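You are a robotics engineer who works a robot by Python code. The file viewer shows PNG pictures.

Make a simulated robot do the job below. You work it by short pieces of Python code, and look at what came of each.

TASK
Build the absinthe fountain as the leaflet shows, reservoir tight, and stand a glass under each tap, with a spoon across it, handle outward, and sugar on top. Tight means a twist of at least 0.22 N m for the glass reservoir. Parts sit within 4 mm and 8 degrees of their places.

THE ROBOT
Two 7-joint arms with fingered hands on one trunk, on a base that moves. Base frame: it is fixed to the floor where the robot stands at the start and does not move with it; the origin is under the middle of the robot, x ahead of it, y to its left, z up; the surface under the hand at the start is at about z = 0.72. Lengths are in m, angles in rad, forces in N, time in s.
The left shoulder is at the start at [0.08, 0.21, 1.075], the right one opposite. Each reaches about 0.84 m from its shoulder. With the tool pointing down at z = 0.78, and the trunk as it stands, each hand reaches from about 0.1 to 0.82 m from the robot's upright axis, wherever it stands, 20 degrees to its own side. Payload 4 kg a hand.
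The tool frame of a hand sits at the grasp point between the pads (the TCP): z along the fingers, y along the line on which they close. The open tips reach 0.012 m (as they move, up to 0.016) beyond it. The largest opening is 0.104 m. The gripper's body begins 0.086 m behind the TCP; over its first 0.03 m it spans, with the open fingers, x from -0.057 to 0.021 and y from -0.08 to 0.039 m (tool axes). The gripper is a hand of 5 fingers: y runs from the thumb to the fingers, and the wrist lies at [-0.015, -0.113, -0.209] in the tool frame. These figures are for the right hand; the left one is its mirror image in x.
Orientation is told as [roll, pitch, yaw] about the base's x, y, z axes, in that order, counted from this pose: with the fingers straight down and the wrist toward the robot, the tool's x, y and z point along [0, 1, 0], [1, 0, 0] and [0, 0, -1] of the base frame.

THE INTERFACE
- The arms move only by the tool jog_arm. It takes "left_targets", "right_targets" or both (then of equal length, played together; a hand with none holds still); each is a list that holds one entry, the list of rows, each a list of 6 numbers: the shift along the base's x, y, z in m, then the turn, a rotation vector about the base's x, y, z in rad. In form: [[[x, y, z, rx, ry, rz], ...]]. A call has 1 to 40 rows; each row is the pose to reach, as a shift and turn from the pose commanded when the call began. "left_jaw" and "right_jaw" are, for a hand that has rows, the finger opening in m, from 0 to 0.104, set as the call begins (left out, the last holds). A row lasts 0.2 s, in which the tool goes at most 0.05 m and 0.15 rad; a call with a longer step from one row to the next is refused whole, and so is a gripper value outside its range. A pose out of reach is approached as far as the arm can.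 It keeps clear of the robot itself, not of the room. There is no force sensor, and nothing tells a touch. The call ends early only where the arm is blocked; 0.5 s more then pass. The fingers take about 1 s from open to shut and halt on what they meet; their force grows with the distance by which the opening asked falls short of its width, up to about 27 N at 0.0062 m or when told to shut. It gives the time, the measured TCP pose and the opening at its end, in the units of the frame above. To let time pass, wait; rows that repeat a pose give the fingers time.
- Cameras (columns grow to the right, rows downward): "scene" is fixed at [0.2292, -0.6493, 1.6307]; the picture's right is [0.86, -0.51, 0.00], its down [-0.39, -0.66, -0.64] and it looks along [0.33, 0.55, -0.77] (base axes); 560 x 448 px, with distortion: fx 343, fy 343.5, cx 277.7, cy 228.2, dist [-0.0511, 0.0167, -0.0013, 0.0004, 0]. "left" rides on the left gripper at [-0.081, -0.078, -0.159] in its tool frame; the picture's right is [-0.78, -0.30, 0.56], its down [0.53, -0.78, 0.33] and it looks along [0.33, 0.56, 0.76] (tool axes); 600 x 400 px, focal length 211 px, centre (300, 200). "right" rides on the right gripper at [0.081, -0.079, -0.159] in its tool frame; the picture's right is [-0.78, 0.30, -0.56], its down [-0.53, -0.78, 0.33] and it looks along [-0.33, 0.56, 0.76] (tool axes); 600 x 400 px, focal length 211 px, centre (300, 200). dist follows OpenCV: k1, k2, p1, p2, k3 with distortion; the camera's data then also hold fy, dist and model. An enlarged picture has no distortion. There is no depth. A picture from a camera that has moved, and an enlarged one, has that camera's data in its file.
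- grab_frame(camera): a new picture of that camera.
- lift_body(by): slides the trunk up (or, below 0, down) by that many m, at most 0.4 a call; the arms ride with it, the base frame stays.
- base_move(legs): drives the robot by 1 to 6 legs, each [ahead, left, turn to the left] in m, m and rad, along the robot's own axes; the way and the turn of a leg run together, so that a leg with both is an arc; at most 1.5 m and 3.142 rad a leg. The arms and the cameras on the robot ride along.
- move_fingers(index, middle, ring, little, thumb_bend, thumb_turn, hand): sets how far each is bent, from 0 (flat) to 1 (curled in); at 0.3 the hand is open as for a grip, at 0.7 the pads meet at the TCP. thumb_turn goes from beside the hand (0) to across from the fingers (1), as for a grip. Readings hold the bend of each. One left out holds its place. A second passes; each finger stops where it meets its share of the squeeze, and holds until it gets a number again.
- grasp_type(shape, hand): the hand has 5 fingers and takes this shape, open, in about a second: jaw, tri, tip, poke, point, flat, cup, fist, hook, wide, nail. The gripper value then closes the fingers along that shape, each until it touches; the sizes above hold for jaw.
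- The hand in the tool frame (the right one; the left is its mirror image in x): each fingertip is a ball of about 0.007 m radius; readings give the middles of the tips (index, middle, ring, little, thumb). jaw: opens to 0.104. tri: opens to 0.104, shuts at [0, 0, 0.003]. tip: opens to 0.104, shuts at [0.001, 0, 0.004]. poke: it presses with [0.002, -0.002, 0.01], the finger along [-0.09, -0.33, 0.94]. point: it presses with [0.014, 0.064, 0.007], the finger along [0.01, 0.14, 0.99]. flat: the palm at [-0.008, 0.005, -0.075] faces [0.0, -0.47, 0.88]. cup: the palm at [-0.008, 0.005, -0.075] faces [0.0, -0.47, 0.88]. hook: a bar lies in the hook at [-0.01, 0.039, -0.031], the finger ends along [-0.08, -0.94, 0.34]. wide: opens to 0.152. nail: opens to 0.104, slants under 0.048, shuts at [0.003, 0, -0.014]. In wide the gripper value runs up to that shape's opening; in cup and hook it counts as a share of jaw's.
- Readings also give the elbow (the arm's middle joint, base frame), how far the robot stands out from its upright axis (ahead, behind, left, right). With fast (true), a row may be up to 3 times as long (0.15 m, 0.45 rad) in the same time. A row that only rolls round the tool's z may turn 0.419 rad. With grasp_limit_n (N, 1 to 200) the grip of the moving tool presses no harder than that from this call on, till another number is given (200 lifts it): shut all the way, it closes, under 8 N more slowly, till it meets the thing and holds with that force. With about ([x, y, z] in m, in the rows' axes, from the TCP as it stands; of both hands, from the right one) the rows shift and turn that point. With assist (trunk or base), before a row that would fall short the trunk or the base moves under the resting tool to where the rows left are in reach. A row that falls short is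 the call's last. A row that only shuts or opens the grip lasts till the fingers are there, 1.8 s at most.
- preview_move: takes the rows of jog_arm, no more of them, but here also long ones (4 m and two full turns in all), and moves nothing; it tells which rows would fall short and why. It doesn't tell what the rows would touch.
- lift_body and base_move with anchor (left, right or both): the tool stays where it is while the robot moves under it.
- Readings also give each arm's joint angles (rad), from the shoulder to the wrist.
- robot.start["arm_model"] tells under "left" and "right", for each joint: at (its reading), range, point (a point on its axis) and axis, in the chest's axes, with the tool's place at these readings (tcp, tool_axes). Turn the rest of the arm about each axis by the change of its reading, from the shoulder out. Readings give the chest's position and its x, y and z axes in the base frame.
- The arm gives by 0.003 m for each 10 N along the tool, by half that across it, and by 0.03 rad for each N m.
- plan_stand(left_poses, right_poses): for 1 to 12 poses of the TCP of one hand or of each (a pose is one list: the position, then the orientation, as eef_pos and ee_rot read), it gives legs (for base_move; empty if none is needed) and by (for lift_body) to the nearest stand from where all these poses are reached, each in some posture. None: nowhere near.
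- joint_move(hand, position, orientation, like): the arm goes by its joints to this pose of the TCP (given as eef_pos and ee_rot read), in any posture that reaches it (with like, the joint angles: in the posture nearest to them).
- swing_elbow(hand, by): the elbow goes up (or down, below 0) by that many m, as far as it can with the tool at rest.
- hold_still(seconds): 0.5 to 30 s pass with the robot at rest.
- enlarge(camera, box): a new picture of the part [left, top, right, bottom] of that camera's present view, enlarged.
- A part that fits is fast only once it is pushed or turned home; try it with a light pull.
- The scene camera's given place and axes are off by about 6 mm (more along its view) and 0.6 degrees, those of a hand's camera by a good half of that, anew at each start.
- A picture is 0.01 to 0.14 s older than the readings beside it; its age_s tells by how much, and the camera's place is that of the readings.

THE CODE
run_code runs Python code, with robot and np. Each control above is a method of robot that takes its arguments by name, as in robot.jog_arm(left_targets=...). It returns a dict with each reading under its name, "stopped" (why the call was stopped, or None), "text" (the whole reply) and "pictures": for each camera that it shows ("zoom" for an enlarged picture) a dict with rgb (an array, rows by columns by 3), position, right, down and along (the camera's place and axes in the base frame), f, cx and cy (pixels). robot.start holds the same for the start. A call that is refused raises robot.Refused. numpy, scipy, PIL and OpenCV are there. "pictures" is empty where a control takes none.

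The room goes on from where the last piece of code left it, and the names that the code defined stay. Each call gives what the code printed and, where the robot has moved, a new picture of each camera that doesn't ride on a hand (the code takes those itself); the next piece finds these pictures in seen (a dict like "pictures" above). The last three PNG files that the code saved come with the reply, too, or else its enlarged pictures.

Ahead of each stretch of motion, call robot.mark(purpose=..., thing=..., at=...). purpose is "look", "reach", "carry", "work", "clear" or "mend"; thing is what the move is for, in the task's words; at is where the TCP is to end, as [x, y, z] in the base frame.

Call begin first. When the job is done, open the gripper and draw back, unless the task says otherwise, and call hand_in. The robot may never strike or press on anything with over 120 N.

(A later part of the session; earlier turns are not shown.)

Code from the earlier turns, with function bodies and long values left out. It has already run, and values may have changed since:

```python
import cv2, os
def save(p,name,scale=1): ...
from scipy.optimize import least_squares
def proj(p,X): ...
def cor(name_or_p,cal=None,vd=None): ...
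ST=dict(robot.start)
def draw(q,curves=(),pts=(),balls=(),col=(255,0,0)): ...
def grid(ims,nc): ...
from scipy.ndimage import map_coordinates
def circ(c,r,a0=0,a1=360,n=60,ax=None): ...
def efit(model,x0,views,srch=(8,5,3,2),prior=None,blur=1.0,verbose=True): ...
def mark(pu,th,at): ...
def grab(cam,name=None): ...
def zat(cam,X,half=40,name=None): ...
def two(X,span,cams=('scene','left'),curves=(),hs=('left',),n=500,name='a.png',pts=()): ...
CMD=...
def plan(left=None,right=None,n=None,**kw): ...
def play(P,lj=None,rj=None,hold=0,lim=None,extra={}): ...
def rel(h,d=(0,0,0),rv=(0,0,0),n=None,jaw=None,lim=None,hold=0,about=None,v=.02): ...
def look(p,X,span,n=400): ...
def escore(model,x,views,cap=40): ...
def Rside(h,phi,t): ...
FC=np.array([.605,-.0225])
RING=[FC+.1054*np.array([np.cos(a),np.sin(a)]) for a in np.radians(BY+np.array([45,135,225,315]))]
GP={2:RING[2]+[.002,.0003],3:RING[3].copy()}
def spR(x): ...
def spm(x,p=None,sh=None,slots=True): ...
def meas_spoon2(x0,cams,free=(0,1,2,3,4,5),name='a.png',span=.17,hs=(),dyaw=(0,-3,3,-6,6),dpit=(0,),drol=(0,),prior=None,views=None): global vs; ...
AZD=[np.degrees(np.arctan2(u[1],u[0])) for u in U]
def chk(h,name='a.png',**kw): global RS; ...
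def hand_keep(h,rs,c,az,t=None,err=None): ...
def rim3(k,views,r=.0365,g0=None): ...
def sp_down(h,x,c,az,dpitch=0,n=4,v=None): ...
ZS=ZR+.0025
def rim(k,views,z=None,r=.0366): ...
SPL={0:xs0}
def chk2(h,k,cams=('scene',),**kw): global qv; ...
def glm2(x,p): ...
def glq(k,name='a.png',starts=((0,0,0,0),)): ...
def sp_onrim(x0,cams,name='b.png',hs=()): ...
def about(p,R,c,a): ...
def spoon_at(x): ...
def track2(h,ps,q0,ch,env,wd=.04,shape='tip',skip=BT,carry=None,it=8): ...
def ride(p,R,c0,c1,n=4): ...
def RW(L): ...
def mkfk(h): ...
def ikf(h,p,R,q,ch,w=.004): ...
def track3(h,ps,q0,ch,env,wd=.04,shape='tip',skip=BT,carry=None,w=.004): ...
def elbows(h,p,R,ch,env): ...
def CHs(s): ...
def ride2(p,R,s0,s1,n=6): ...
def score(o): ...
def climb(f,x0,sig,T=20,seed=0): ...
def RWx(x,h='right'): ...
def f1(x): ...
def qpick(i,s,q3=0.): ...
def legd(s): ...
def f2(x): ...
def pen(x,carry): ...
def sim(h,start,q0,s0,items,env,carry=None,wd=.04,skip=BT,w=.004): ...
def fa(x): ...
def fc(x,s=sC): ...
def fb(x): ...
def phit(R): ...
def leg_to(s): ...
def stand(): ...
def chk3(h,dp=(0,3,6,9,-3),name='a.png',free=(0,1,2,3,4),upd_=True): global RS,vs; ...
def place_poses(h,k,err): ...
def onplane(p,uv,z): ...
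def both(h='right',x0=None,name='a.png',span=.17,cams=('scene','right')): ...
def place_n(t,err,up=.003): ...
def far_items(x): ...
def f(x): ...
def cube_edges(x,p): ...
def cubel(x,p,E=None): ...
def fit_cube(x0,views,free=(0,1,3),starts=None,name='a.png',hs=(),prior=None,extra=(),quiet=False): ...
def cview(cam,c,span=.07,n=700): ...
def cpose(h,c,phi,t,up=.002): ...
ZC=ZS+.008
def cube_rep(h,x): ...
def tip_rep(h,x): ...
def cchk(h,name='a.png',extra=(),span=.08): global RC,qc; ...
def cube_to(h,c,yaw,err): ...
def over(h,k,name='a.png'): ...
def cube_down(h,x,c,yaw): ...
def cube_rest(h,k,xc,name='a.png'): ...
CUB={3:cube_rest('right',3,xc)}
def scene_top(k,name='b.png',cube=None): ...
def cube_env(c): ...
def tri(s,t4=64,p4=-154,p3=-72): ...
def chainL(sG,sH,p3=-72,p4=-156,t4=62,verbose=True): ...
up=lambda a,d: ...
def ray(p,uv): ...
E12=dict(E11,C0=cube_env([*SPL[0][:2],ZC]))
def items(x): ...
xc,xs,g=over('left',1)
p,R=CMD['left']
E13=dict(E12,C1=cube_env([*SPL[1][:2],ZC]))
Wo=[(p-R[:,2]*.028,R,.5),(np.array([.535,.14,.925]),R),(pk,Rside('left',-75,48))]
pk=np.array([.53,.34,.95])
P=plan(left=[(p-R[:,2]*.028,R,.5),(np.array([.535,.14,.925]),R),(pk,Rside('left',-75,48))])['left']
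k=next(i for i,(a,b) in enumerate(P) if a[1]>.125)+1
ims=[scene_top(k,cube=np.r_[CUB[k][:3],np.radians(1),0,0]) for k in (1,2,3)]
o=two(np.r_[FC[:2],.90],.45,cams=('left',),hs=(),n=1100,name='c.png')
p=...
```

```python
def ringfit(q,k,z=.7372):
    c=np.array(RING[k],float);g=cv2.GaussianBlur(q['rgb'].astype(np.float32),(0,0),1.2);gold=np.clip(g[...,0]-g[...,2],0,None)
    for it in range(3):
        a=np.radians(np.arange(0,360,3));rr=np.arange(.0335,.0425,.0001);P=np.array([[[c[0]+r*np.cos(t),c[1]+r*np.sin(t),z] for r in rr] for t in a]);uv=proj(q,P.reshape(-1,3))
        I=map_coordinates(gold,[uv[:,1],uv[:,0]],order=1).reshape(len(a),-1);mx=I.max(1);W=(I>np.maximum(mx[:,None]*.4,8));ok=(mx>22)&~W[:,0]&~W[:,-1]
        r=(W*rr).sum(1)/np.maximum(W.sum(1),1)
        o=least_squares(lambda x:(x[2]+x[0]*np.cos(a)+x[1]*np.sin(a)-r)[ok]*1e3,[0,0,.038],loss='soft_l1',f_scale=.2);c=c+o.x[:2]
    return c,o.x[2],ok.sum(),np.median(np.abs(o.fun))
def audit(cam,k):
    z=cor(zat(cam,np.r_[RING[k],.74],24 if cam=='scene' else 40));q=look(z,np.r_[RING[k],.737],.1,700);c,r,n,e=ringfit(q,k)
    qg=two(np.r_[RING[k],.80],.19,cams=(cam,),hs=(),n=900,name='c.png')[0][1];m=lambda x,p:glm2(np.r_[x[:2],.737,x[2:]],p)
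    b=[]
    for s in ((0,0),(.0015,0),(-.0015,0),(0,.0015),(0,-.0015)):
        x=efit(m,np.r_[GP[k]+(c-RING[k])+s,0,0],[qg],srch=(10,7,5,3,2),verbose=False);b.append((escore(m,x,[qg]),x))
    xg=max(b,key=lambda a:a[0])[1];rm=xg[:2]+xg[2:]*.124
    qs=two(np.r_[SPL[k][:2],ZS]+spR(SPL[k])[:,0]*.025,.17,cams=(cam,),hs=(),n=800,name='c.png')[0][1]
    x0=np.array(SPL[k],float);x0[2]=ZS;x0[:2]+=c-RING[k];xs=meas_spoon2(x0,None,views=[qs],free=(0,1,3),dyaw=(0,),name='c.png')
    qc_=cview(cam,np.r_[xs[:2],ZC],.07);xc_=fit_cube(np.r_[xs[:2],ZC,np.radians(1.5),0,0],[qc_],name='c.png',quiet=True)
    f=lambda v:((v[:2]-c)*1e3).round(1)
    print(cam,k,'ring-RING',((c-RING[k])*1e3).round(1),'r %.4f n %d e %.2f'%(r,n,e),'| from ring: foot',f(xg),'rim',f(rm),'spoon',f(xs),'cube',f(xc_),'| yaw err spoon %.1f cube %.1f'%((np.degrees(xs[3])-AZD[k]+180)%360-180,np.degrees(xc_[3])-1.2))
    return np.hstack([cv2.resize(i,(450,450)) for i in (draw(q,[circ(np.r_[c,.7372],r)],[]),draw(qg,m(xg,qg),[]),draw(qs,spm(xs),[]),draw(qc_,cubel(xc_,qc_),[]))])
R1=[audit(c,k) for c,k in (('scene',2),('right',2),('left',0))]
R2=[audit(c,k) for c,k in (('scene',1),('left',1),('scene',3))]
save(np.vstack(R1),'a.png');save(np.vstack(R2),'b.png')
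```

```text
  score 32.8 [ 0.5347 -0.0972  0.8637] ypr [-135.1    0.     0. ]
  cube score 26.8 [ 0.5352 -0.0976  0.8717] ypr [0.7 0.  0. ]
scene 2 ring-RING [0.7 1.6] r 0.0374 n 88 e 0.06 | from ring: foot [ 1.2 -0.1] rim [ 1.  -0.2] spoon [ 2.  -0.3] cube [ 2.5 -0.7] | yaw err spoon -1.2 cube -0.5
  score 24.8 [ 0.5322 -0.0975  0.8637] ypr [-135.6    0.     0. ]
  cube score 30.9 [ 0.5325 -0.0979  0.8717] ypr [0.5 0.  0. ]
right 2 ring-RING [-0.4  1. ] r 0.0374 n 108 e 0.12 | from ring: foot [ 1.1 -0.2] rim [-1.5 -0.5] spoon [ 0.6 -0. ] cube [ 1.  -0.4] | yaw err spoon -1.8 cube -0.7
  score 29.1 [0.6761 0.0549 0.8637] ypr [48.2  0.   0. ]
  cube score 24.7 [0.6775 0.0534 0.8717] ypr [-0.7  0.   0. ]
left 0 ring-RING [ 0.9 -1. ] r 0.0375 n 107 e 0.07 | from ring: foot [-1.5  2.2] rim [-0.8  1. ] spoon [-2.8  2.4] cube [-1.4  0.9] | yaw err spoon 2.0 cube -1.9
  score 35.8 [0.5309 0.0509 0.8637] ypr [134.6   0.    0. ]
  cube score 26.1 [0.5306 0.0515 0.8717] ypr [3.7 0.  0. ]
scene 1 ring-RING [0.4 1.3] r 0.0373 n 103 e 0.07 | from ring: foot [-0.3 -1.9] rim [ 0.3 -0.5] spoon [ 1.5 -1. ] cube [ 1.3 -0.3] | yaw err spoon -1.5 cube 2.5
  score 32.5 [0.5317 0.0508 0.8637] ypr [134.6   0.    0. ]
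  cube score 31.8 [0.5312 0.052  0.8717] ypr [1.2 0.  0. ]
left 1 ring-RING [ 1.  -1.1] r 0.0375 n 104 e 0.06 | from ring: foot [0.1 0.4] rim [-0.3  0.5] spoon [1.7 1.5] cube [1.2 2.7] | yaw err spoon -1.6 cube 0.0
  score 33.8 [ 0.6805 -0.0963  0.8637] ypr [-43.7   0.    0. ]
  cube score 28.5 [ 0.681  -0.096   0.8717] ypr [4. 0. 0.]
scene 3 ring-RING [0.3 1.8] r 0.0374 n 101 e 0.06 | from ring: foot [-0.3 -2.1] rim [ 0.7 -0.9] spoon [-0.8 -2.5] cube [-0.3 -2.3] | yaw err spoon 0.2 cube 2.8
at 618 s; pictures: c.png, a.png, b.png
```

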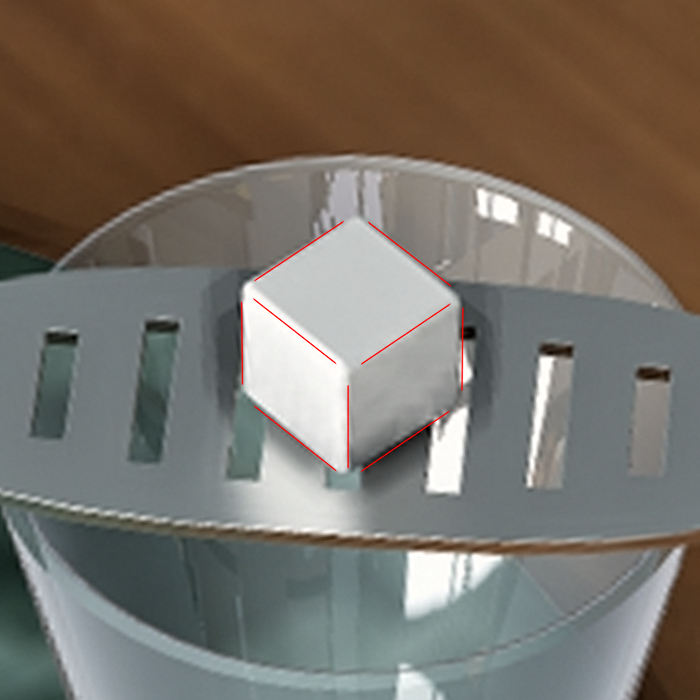

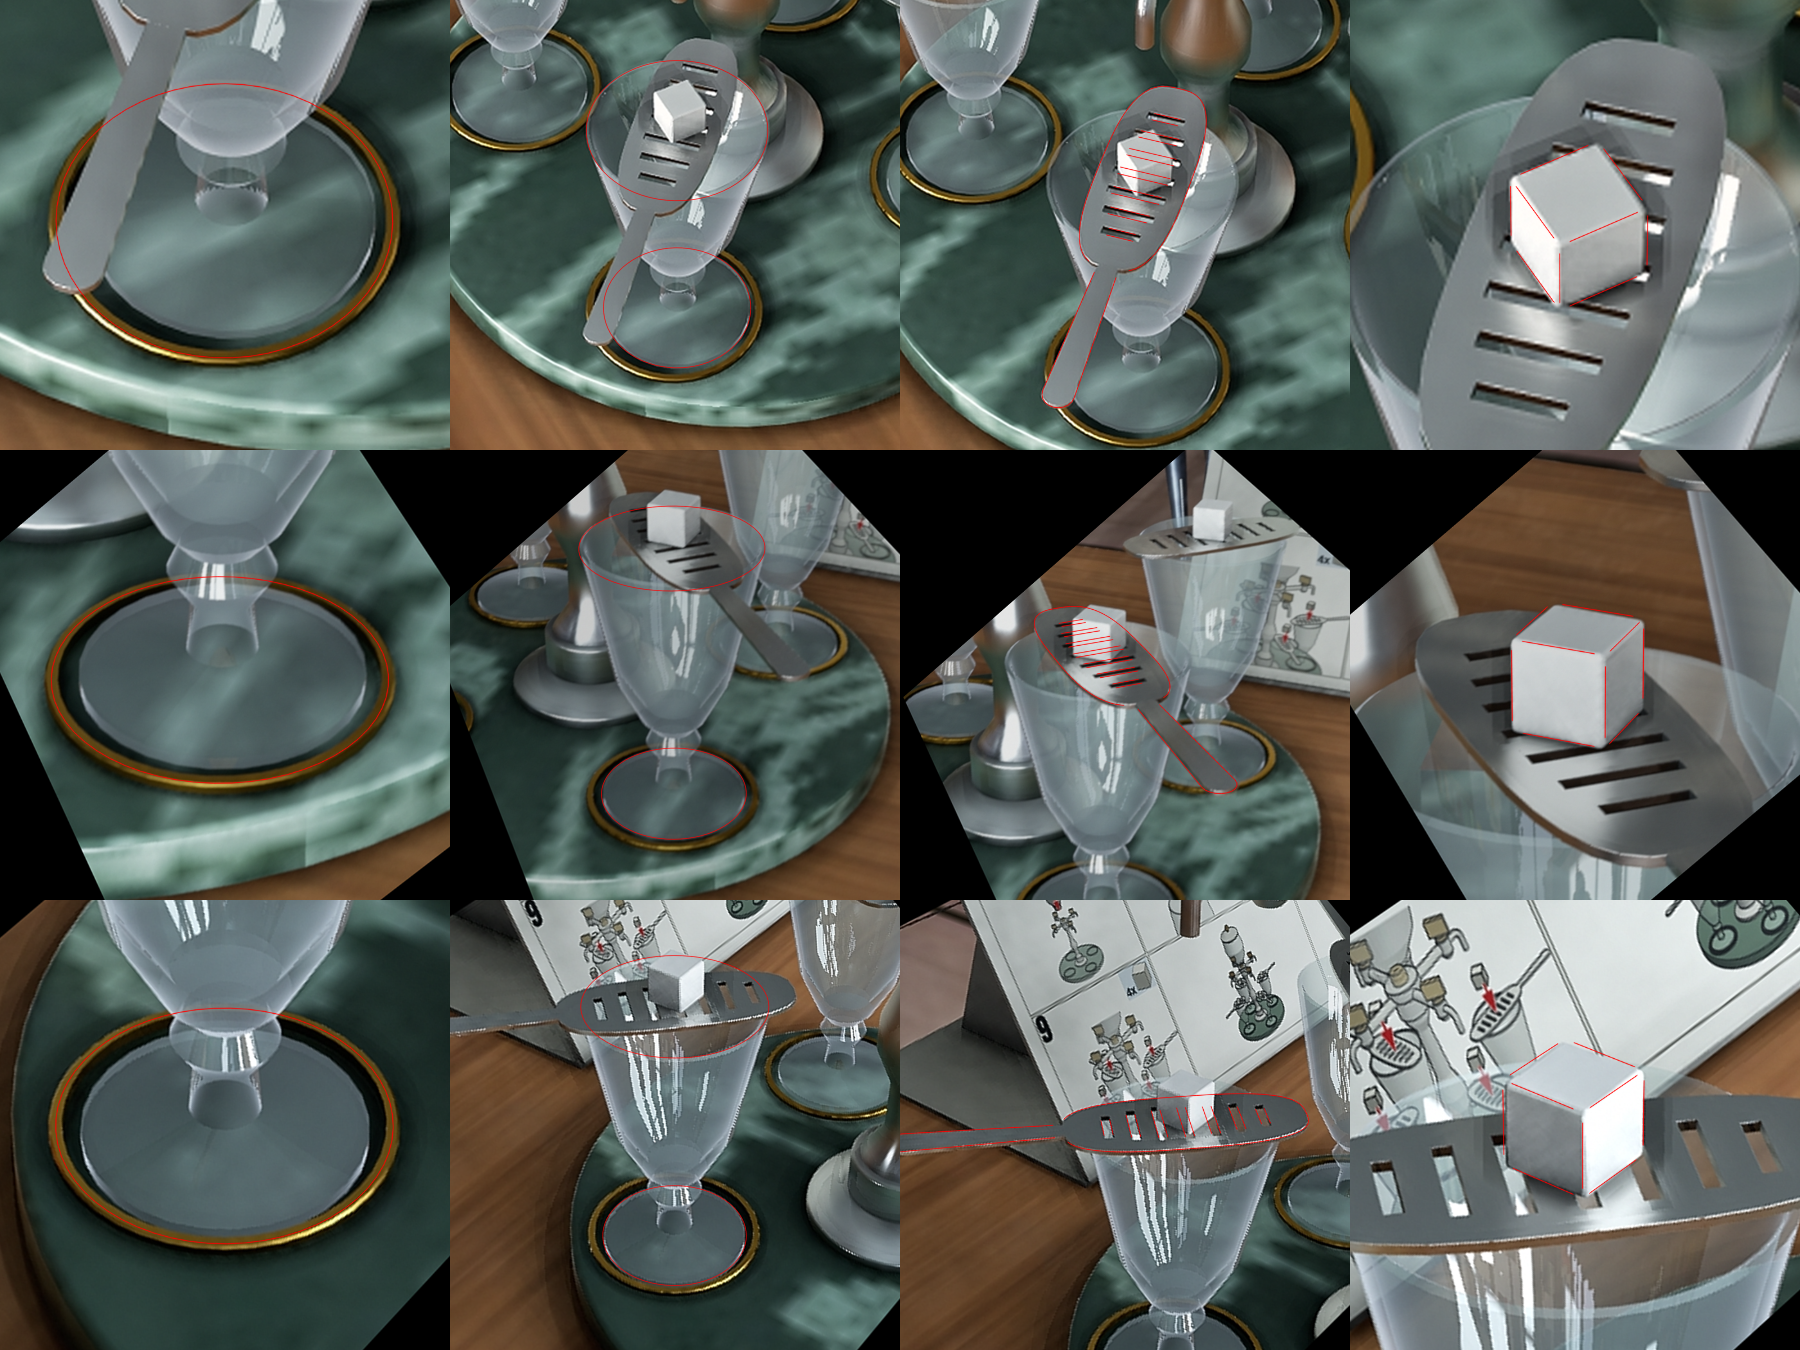

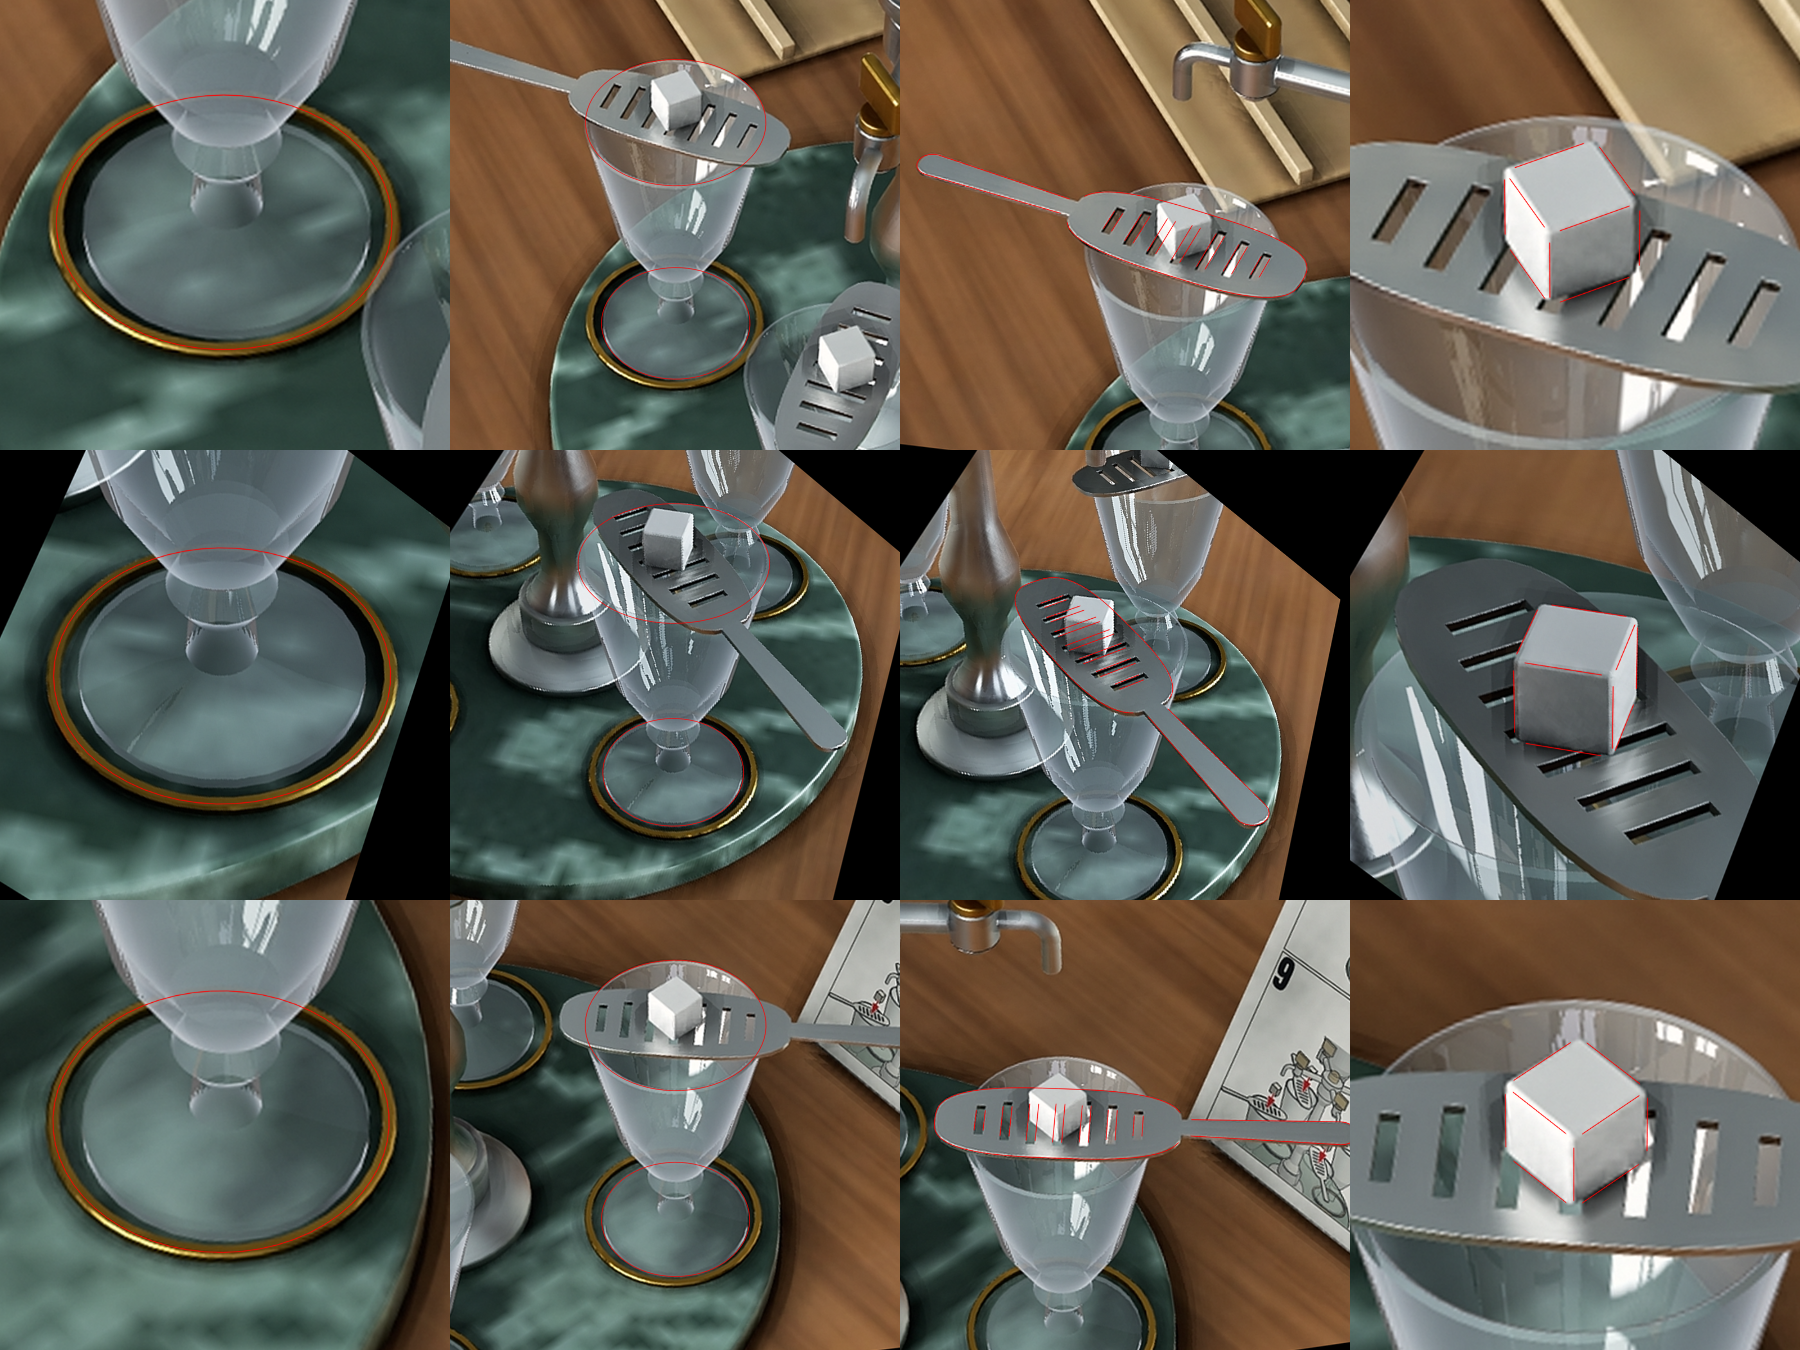

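```python
a=robot.start['pictures']['scene']['rgb'];b=grab('scene')['rgb']
d=np.abs(cv2.GaussianBlur(a,(0,0),1).astype(int)-cv2.GaussianBlur(b,(0,0),1)).max(2);dm=np.dstack([np.clip(d*4,0,255).astype(np.uint8)]*3)
save(np.hstack([a,b,dm]),'a.png')
o=two(np.r_[FC[:2],1.08],.33,cams=('scene',),hs=(),n=1000,name='b.png')
print(ST['left_width'],ST['right_width'],ST['left_eef_pos'],ST['right_eef_pos'])
```

```text
0.0908 0.0929 [0.5294, 0.3355, 0.9471] [0.2243, -0.3155, 0.8971]
at 618 s; pictures: a.png, b.png
```

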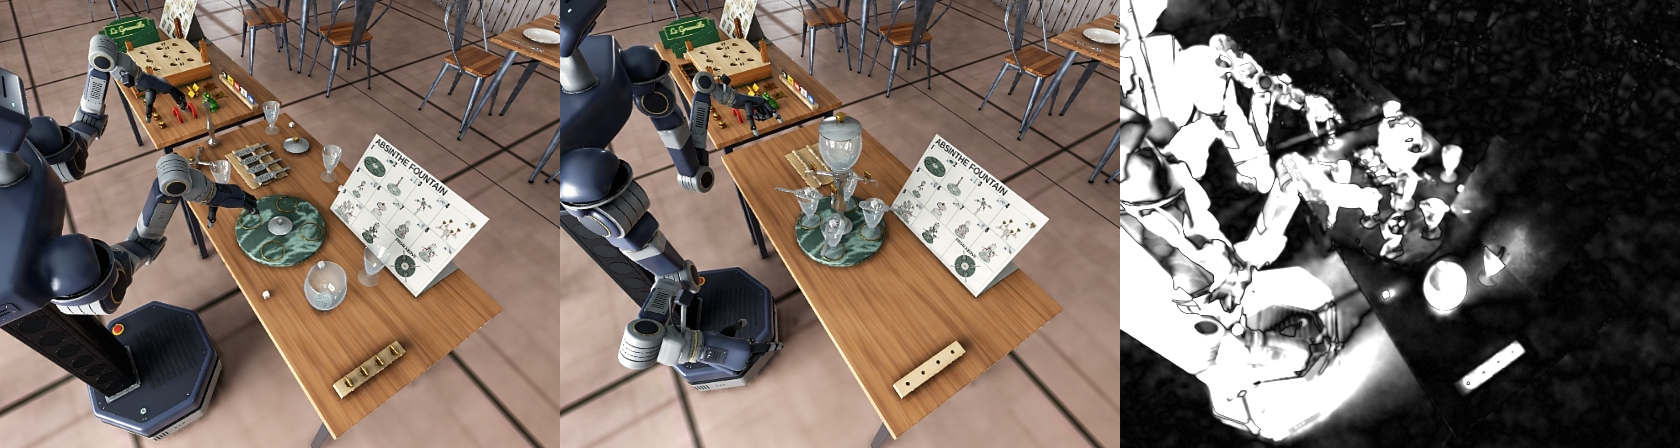

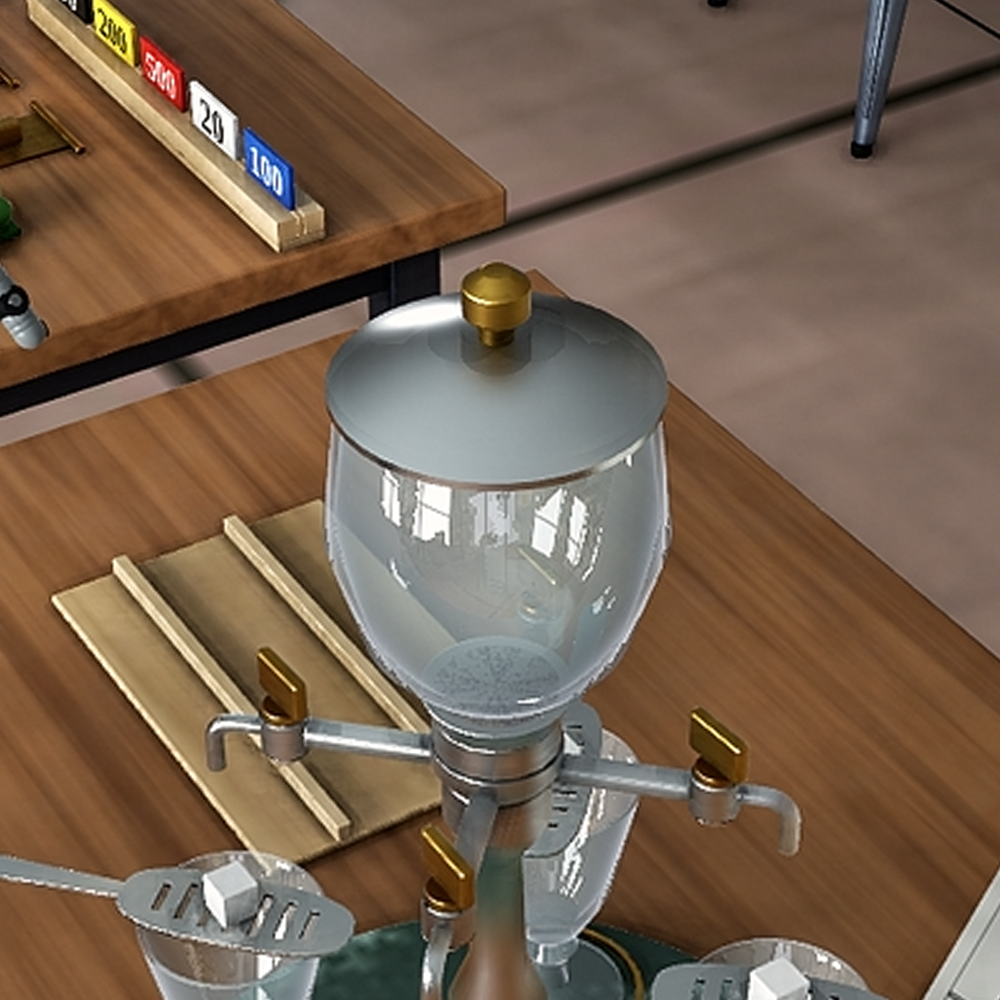

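Request:
hand_in()

```text
Handed in.
```

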